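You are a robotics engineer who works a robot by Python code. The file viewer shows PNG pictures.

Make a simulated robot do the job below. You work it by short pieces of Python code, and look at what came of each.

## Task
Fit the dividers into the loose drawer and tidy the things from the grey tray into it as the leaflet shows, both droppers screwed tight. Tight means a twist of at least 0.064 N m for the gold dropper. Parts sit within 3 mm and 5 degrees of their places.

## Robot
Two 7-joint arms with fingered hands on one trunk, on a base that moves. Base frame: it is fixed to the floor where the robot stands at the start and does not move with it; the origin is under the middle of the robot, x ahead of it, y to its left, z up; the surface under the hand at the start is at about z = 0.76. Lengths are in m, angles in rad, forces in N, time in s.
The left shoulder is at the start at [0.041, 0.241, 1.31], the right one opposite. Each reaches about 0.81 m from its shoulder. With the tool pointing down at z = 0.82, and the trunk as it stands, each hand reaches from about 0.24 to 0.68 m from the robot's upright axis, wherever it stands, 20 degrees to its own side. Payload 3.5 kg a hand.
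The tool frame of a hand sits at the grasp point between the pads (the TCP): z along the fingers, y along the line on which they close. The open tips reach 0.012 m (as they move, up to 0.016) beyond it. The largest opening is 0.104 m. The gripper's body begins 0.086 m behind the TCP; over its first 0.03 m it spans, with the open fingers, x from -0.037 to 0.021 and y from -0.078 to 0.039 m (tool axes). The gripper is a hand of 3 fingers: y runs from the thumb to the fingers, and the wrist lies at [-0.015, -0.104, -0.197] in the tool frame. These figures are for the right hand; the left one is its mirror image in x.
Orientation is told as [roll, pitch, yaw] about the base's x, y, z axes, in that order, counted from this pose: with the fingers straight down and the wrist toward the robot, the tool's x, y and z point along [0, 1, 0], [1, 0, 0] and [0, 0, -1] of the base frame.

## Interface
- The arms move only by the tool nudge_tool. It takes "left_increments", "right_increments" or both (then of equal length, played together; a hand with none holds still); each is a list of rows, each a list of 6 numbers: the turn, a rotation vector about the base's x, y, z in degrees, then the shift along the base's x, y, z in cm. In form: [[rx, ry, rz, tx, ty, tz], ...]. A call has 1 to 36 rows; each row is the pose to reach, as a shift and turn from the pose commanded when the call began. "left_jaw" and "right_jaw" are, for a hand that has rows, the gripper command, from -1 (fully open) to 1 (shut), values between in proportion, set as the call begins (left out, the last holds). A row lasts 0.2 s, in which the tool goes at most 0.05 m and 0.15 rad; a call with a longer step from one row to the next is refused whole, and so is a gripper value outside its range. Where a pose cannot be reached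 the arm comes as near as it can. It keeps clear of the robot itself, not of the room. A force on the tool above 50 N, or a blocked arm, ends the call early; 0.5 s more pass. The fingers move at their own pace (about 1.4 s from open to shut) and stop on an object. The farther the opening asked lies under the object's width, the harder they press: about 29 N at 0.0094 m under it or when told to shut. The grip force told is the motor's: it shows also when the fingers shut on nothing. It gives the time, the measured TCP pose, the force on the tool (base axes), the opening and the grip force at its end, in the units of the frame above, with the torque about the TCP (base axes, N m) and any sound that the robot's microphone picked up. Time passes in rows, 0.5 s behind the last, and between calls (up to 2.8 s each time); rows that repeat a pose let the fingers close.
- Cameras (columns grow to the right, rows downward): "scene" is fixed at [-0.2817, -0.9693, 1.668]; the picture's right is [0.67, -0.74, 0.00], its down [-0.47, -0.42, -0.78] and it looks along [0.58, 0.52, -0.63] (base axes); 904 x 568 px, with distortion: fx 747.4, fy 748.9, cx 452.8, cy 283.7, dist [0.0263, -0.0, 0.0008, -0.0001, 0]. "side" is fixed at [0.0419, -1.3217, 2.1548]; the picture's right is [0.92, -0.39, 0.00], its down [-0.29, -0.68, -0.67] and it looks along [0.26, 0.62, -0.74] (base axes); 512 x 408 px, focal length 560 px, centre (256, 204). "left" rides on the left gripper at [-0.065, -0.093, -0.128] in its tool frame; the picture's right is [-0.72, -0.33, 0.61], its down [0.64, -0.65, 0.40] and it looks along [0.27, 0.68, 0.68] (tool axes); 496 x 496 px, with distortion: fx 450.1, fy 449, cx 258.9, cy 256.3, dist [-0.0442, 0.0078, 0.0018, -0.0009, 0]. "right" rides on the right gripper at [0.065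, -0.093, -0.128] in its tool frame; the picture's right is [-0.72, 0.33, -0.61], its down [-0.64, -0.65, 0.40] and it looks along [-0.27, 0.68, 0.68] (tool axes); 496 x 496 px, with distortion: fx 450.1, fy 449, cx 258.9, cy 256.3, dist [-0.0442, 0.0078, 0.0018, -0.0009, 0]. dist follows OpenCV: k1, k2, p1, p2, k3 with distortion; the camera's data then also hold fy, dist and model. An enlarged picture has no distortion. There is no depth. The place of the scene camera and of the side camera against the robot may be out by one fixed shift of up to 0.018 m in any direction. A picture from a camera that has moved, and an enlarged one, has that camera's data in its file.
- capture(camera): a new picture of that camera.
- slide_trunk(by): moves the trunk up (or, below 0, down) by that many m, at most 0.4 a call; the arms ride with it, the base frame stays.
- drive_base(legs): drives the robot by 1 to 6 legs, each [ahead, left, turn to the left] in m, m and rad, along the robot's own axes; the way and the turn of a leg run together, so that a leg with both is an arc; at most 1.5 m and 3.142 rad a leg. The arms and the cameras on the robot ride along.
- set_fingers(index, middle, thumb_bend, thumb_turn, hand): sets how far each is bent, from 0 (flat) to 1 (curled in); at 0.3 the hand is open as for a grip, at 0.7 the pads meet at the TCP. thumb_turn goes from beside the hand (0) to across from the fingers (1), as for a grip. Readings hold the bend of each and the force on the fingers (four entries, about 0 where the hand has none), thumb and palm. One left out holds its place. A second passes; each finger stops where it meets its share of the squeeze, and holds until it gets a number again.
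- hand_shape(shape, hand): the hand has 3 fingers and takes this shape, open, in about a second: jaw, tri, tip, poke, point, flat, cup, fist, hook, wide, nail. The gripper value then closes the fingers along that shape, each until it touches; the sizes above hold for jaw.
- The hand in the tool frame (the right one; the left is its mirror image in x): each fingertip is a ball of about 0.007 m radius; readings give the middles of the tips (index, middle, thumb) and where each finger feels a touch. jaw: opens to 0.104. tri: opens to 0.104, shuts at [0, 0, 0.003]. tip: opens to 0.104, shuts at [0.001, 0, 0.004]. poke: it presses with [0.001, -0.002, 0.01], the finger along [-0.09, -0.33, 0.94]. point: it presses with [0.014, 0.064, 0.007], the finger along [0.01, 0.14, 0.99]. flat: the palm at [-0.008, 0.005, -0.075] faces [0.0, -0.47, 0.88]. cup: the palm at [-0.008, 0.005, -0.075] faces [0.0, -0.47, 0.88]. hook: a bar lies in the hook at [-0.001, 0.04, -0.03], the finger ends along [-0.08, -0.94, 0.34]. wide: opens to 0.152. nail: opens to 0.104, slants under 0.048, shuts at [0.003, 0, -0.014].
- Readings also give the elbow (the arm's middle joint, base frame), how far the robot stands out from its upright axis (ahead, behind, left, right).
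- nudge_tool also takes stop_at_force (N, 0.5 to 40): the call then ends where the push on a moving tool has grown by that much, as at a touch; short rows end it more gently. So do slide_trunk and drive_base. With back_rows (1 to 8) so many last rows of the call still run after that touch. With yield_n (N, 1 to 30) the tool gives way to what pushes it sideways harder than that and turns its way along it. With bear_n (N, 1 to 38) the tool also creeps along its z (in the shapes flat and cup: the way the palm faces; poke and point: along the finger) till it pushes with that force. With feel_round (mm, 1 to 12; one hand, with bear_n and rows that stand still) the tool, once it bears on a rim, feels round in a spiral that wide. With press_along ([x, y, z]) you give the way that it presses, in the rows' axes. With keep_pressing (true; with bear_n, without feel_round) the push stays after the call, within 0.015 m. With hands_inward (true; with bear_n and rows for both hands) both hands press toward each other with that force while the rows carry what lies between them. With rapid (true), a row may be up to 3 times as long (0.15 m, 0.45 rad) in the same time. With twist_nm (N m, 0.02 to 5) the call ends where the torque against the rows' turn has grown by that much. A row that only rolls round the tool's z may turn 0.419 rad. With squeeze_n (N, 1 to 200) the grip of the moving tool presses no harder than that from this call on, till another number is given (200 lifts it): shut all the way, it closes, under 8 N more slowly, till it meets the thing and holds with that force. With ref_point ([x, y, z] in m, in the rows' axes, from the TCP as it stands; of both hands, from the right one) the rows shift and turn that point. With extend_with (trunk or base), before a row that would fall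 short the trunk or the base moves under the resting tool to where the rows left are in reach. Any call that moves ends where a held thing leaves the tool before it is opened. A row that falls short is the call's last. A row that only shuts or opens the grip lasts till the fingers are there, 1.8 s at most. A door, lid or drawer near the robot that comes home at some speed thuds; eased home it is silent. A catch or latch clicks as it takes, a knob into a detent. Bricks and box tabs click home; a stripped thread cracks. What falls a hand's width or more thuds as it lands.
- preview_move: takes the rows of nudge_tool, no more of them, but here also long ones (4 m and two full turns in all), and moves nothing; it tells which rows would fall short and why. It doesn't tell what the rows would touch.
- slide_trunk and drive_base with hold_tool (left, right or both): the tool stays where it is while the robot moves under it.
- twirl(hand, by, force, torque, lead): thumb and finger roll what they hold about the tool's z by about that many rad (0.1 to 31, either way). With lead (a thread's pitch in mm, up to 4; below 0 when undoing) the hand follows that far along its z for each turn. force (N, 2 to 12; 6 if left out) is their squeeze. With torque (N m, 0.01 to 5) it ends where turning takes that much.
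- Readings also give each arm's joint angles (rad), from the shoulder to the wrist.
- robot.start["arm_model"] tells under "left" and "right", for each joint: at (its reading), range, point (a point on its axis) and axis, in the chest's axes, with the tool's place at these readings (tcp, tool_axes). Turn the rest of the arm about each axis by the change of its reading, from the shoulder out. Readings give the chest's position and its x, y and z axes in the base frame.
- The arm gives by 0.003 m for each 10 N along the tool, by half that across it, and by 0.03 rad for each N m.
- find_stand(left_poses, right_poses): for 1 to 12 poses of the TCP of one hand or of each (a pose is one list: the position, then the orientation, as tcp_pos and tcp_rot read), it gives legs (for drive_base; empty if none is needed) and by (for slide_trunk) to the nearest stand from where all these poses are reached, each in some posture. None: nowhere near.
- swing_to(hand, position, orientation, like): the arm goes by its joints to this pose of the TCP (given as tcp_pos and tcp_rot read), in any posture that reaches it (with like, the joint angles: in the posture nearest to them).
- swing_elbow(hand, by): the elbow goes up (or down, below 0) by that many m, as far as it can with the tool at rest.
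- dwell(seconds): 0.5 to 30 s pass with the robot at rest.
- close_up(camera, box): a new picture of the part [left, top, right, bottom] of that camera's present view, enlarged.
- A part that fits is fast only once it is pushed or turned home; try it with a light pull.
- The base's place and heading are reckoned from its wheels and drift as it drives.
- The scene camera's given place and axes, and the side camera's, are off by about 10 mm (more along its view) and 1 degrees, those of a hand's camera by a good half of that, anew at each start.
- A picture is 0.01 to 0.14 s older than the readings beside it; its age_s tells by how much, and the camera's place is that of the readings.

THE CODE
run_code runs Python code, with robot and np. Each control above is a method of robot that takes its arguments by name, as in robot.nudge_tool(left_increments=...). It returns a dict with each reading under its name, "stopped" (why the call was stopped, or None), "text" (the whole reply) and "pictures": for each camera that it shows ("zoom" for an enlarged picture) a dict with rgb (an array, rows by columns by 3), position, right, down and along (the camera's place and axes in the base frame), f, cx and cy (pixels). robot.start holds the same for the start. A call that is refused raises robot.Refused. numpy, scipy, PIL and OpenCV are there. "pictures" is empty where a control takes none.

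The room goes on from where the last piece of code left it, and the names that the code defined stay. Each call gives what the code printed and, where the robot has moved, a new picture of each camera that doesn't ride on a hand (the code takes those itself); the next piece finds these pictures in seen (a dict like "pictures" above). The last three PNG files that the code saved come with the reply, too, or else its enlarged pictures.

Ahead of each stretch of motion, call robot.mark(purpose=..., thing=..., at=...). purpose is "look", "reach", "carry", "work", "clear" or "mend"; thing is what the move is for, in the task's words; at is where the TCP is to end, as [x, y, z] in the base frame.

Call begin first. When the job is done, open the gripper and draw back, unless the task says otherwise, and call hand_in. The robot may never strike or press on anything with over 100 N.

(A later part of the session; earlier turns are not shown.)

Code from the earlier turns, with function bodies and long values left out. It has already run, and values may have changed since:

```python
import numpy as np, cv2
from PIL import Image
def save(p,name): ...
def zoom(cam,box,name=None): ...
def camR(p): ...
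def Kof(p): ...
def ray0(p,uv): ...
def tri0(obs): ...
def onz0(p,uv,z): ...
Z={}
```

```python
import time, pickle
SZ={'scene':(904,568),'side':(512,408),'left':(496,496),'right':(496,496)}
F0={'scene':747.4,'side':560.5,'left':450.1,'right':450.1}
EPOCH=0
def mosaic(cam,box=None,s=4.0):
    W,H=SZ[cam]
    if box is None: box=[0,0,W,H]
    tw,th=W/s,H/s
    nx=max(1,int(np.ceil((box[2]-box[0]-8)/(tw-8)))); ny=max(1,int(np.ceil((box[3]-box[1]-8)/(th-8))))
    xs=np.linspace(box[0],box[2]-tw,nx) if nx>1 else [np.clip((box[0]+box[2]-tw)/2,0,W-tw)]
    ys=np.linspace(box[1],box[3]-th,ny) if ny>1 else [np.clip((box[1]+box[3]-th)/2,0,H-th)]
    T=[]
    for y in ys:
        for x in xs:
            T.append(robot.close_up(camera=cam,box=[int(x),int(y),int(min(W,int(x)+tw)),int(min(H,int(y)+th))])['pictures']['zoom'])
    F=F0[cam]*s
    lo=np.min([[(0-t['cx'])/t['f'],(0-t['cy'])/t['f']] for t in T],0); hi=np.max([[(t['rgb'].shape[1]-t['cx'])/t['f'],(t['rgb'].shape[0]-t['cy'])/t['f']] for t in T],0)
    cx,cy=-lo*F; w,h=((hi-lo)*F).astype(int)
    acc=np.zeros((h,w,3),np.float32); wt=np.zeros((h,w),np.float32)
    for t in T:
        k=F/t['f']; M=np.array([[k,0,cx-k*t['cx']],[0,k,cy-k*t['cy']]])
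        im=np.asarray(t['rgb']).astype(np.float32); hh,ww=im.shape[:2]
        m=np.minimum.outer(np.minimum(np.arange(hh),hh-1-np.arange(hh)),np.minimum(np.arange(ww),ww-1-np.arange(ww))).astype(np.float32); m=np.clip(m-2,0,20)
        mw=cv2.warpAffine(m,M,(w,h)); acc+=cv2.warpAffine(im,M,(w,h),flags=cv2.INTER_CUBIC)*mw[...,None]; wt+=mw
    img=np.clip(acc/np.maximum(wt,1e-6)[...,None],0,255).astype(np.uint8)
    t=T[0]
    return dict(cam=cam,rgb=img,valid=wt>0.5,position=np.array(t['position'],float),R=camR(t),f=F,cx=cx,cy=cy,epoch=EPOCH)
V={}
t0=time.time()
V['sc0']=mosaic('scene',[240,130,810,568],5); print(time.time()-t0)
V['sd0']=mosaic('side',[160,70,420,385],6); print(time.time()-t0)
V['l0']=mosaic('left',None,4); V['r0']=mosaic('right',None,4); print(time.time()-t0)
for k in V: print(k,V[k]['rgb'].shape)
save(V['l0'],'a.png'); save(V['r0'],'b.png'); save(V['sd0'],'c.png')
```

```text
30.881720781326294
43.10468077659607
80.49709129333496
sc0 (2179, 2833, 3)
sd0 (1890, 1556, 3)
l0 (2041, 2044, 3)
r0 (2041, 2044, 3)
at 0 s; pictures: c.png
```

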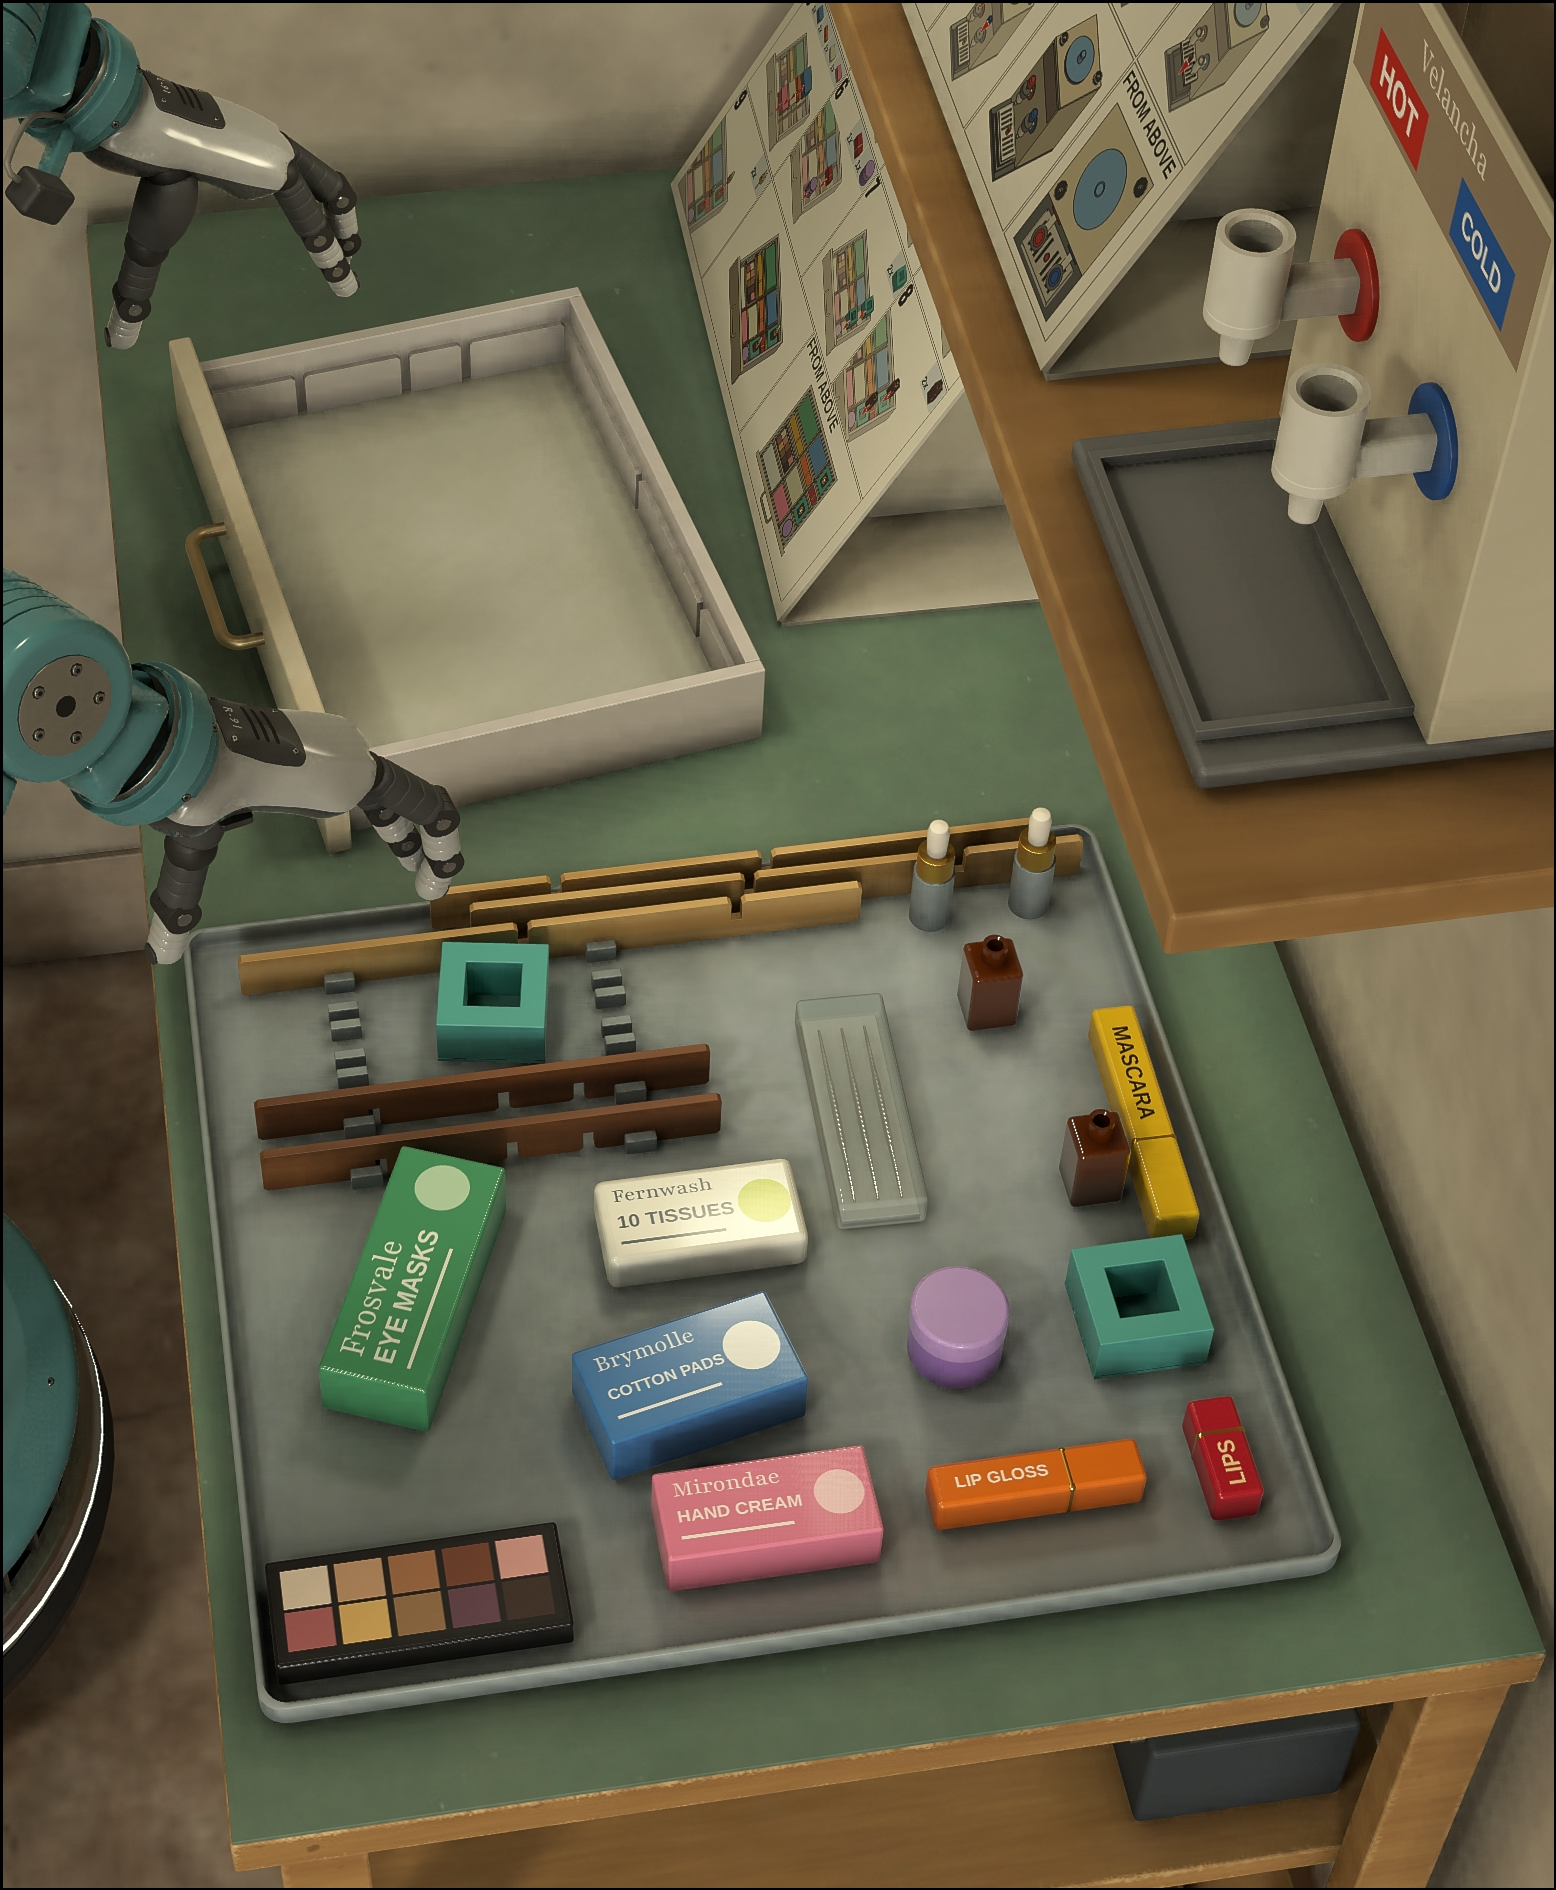

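View /workdir/runs/start0/a.png

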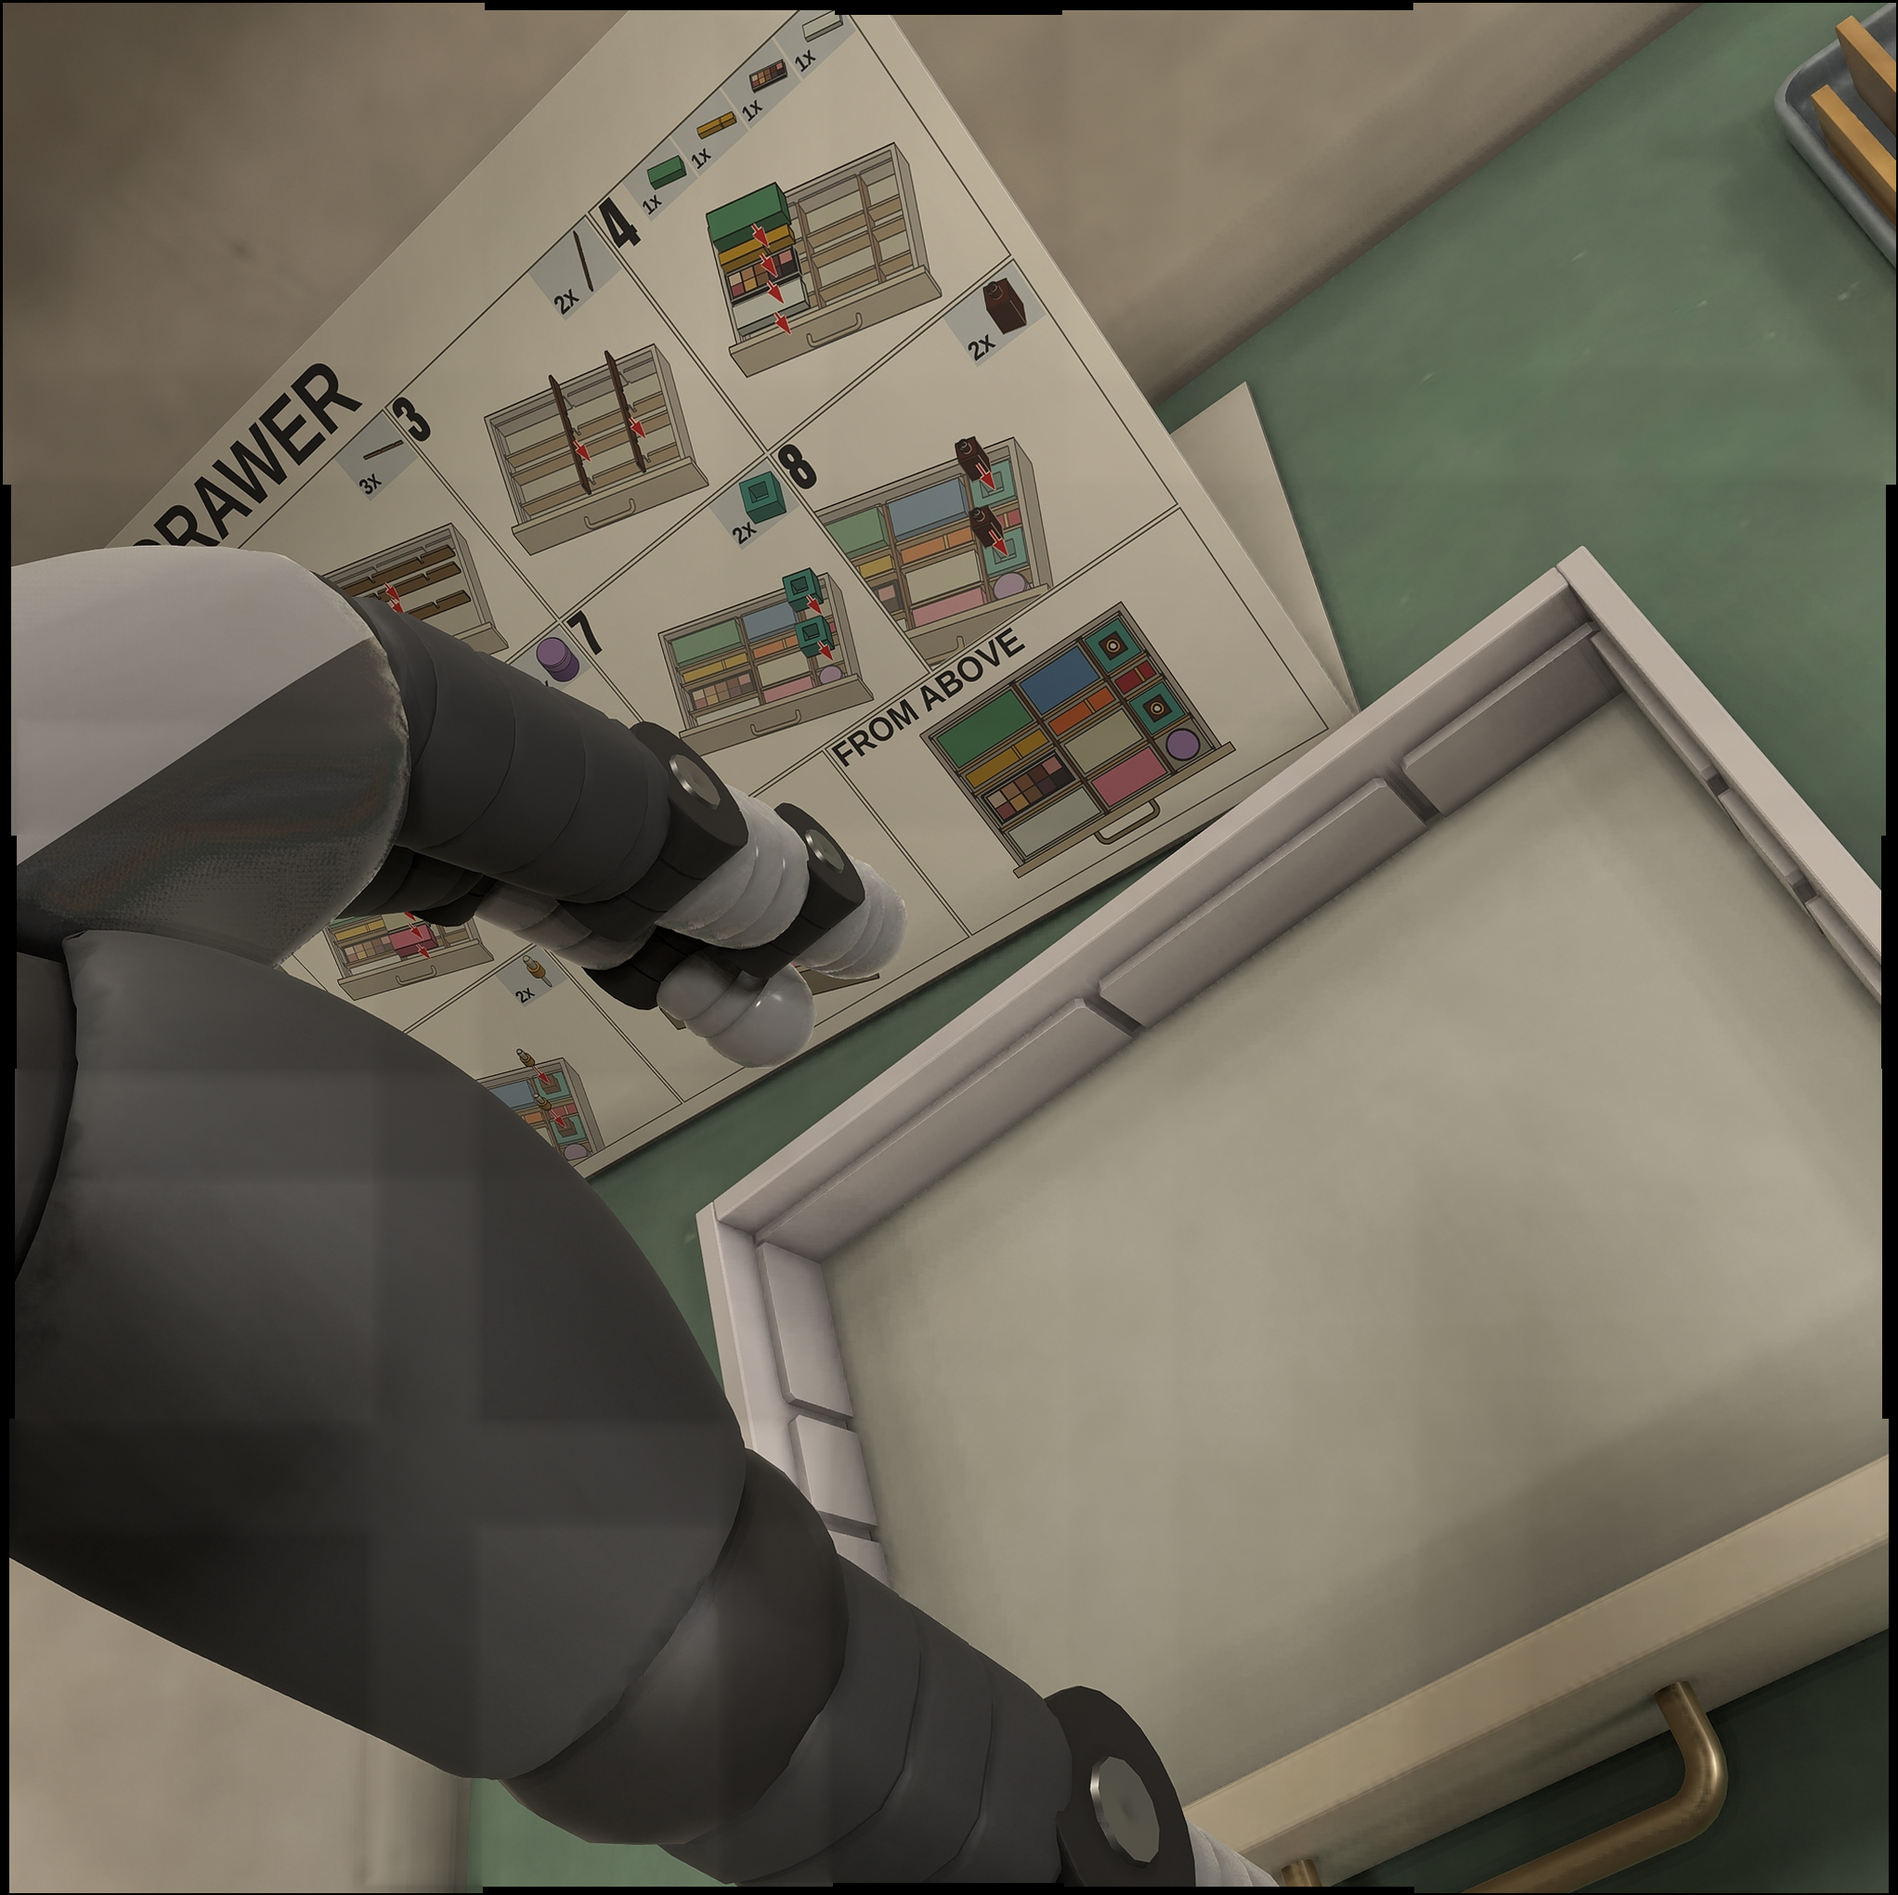

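View /workdir/runs/start0/b.png

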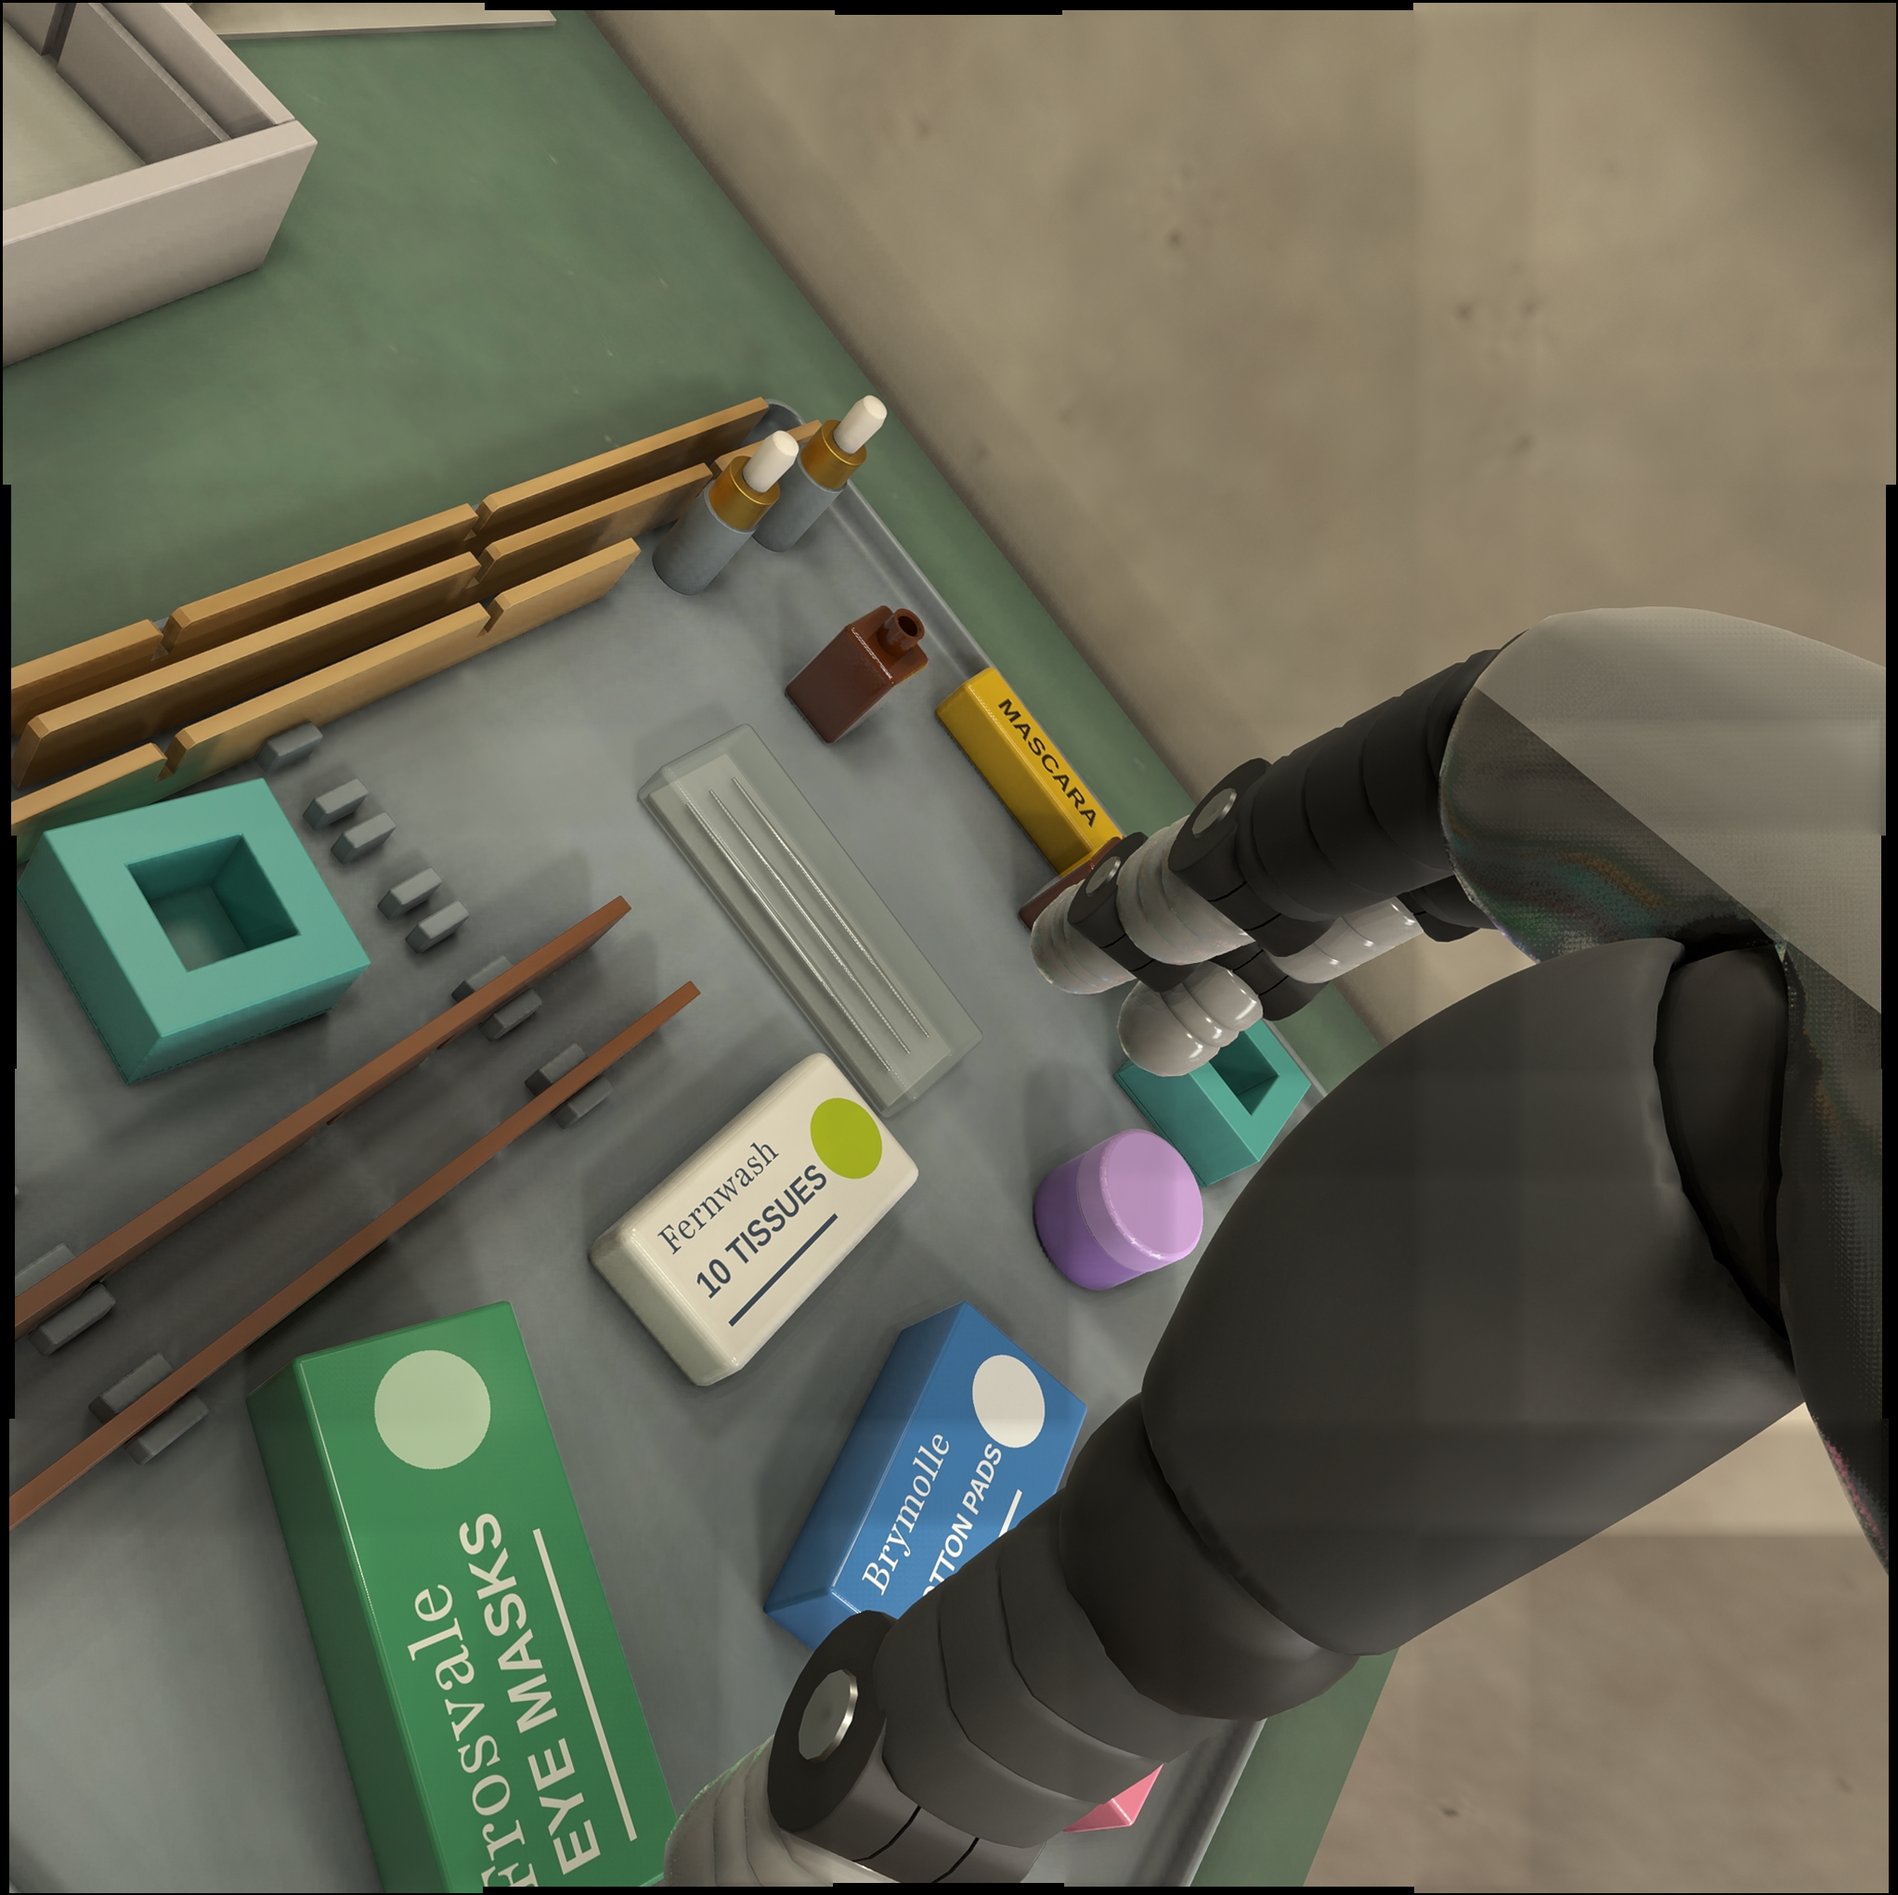

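```python
pickle.dump(V,open('V0.pkl','wb'))
def crop(v,box,name,k=1.0):
    im=v['rgb'][box[1]:box[3],box[0]:box[2]]
    if k!=1: im=cv2.resize(im,None,fx=k,fy=k,interpolation=cv2.INTER_CUBIC if k>1 else cv2.INTER_AREA)
    Image.fromarray(im).save(name)
crop(V['sc0'],[0,0,1800,1300],'a.png'); crop(V['sc0'],[900,400,2600,2000],'b.png')
```

```text
at 0 s; pictures: a.png, b.png
```

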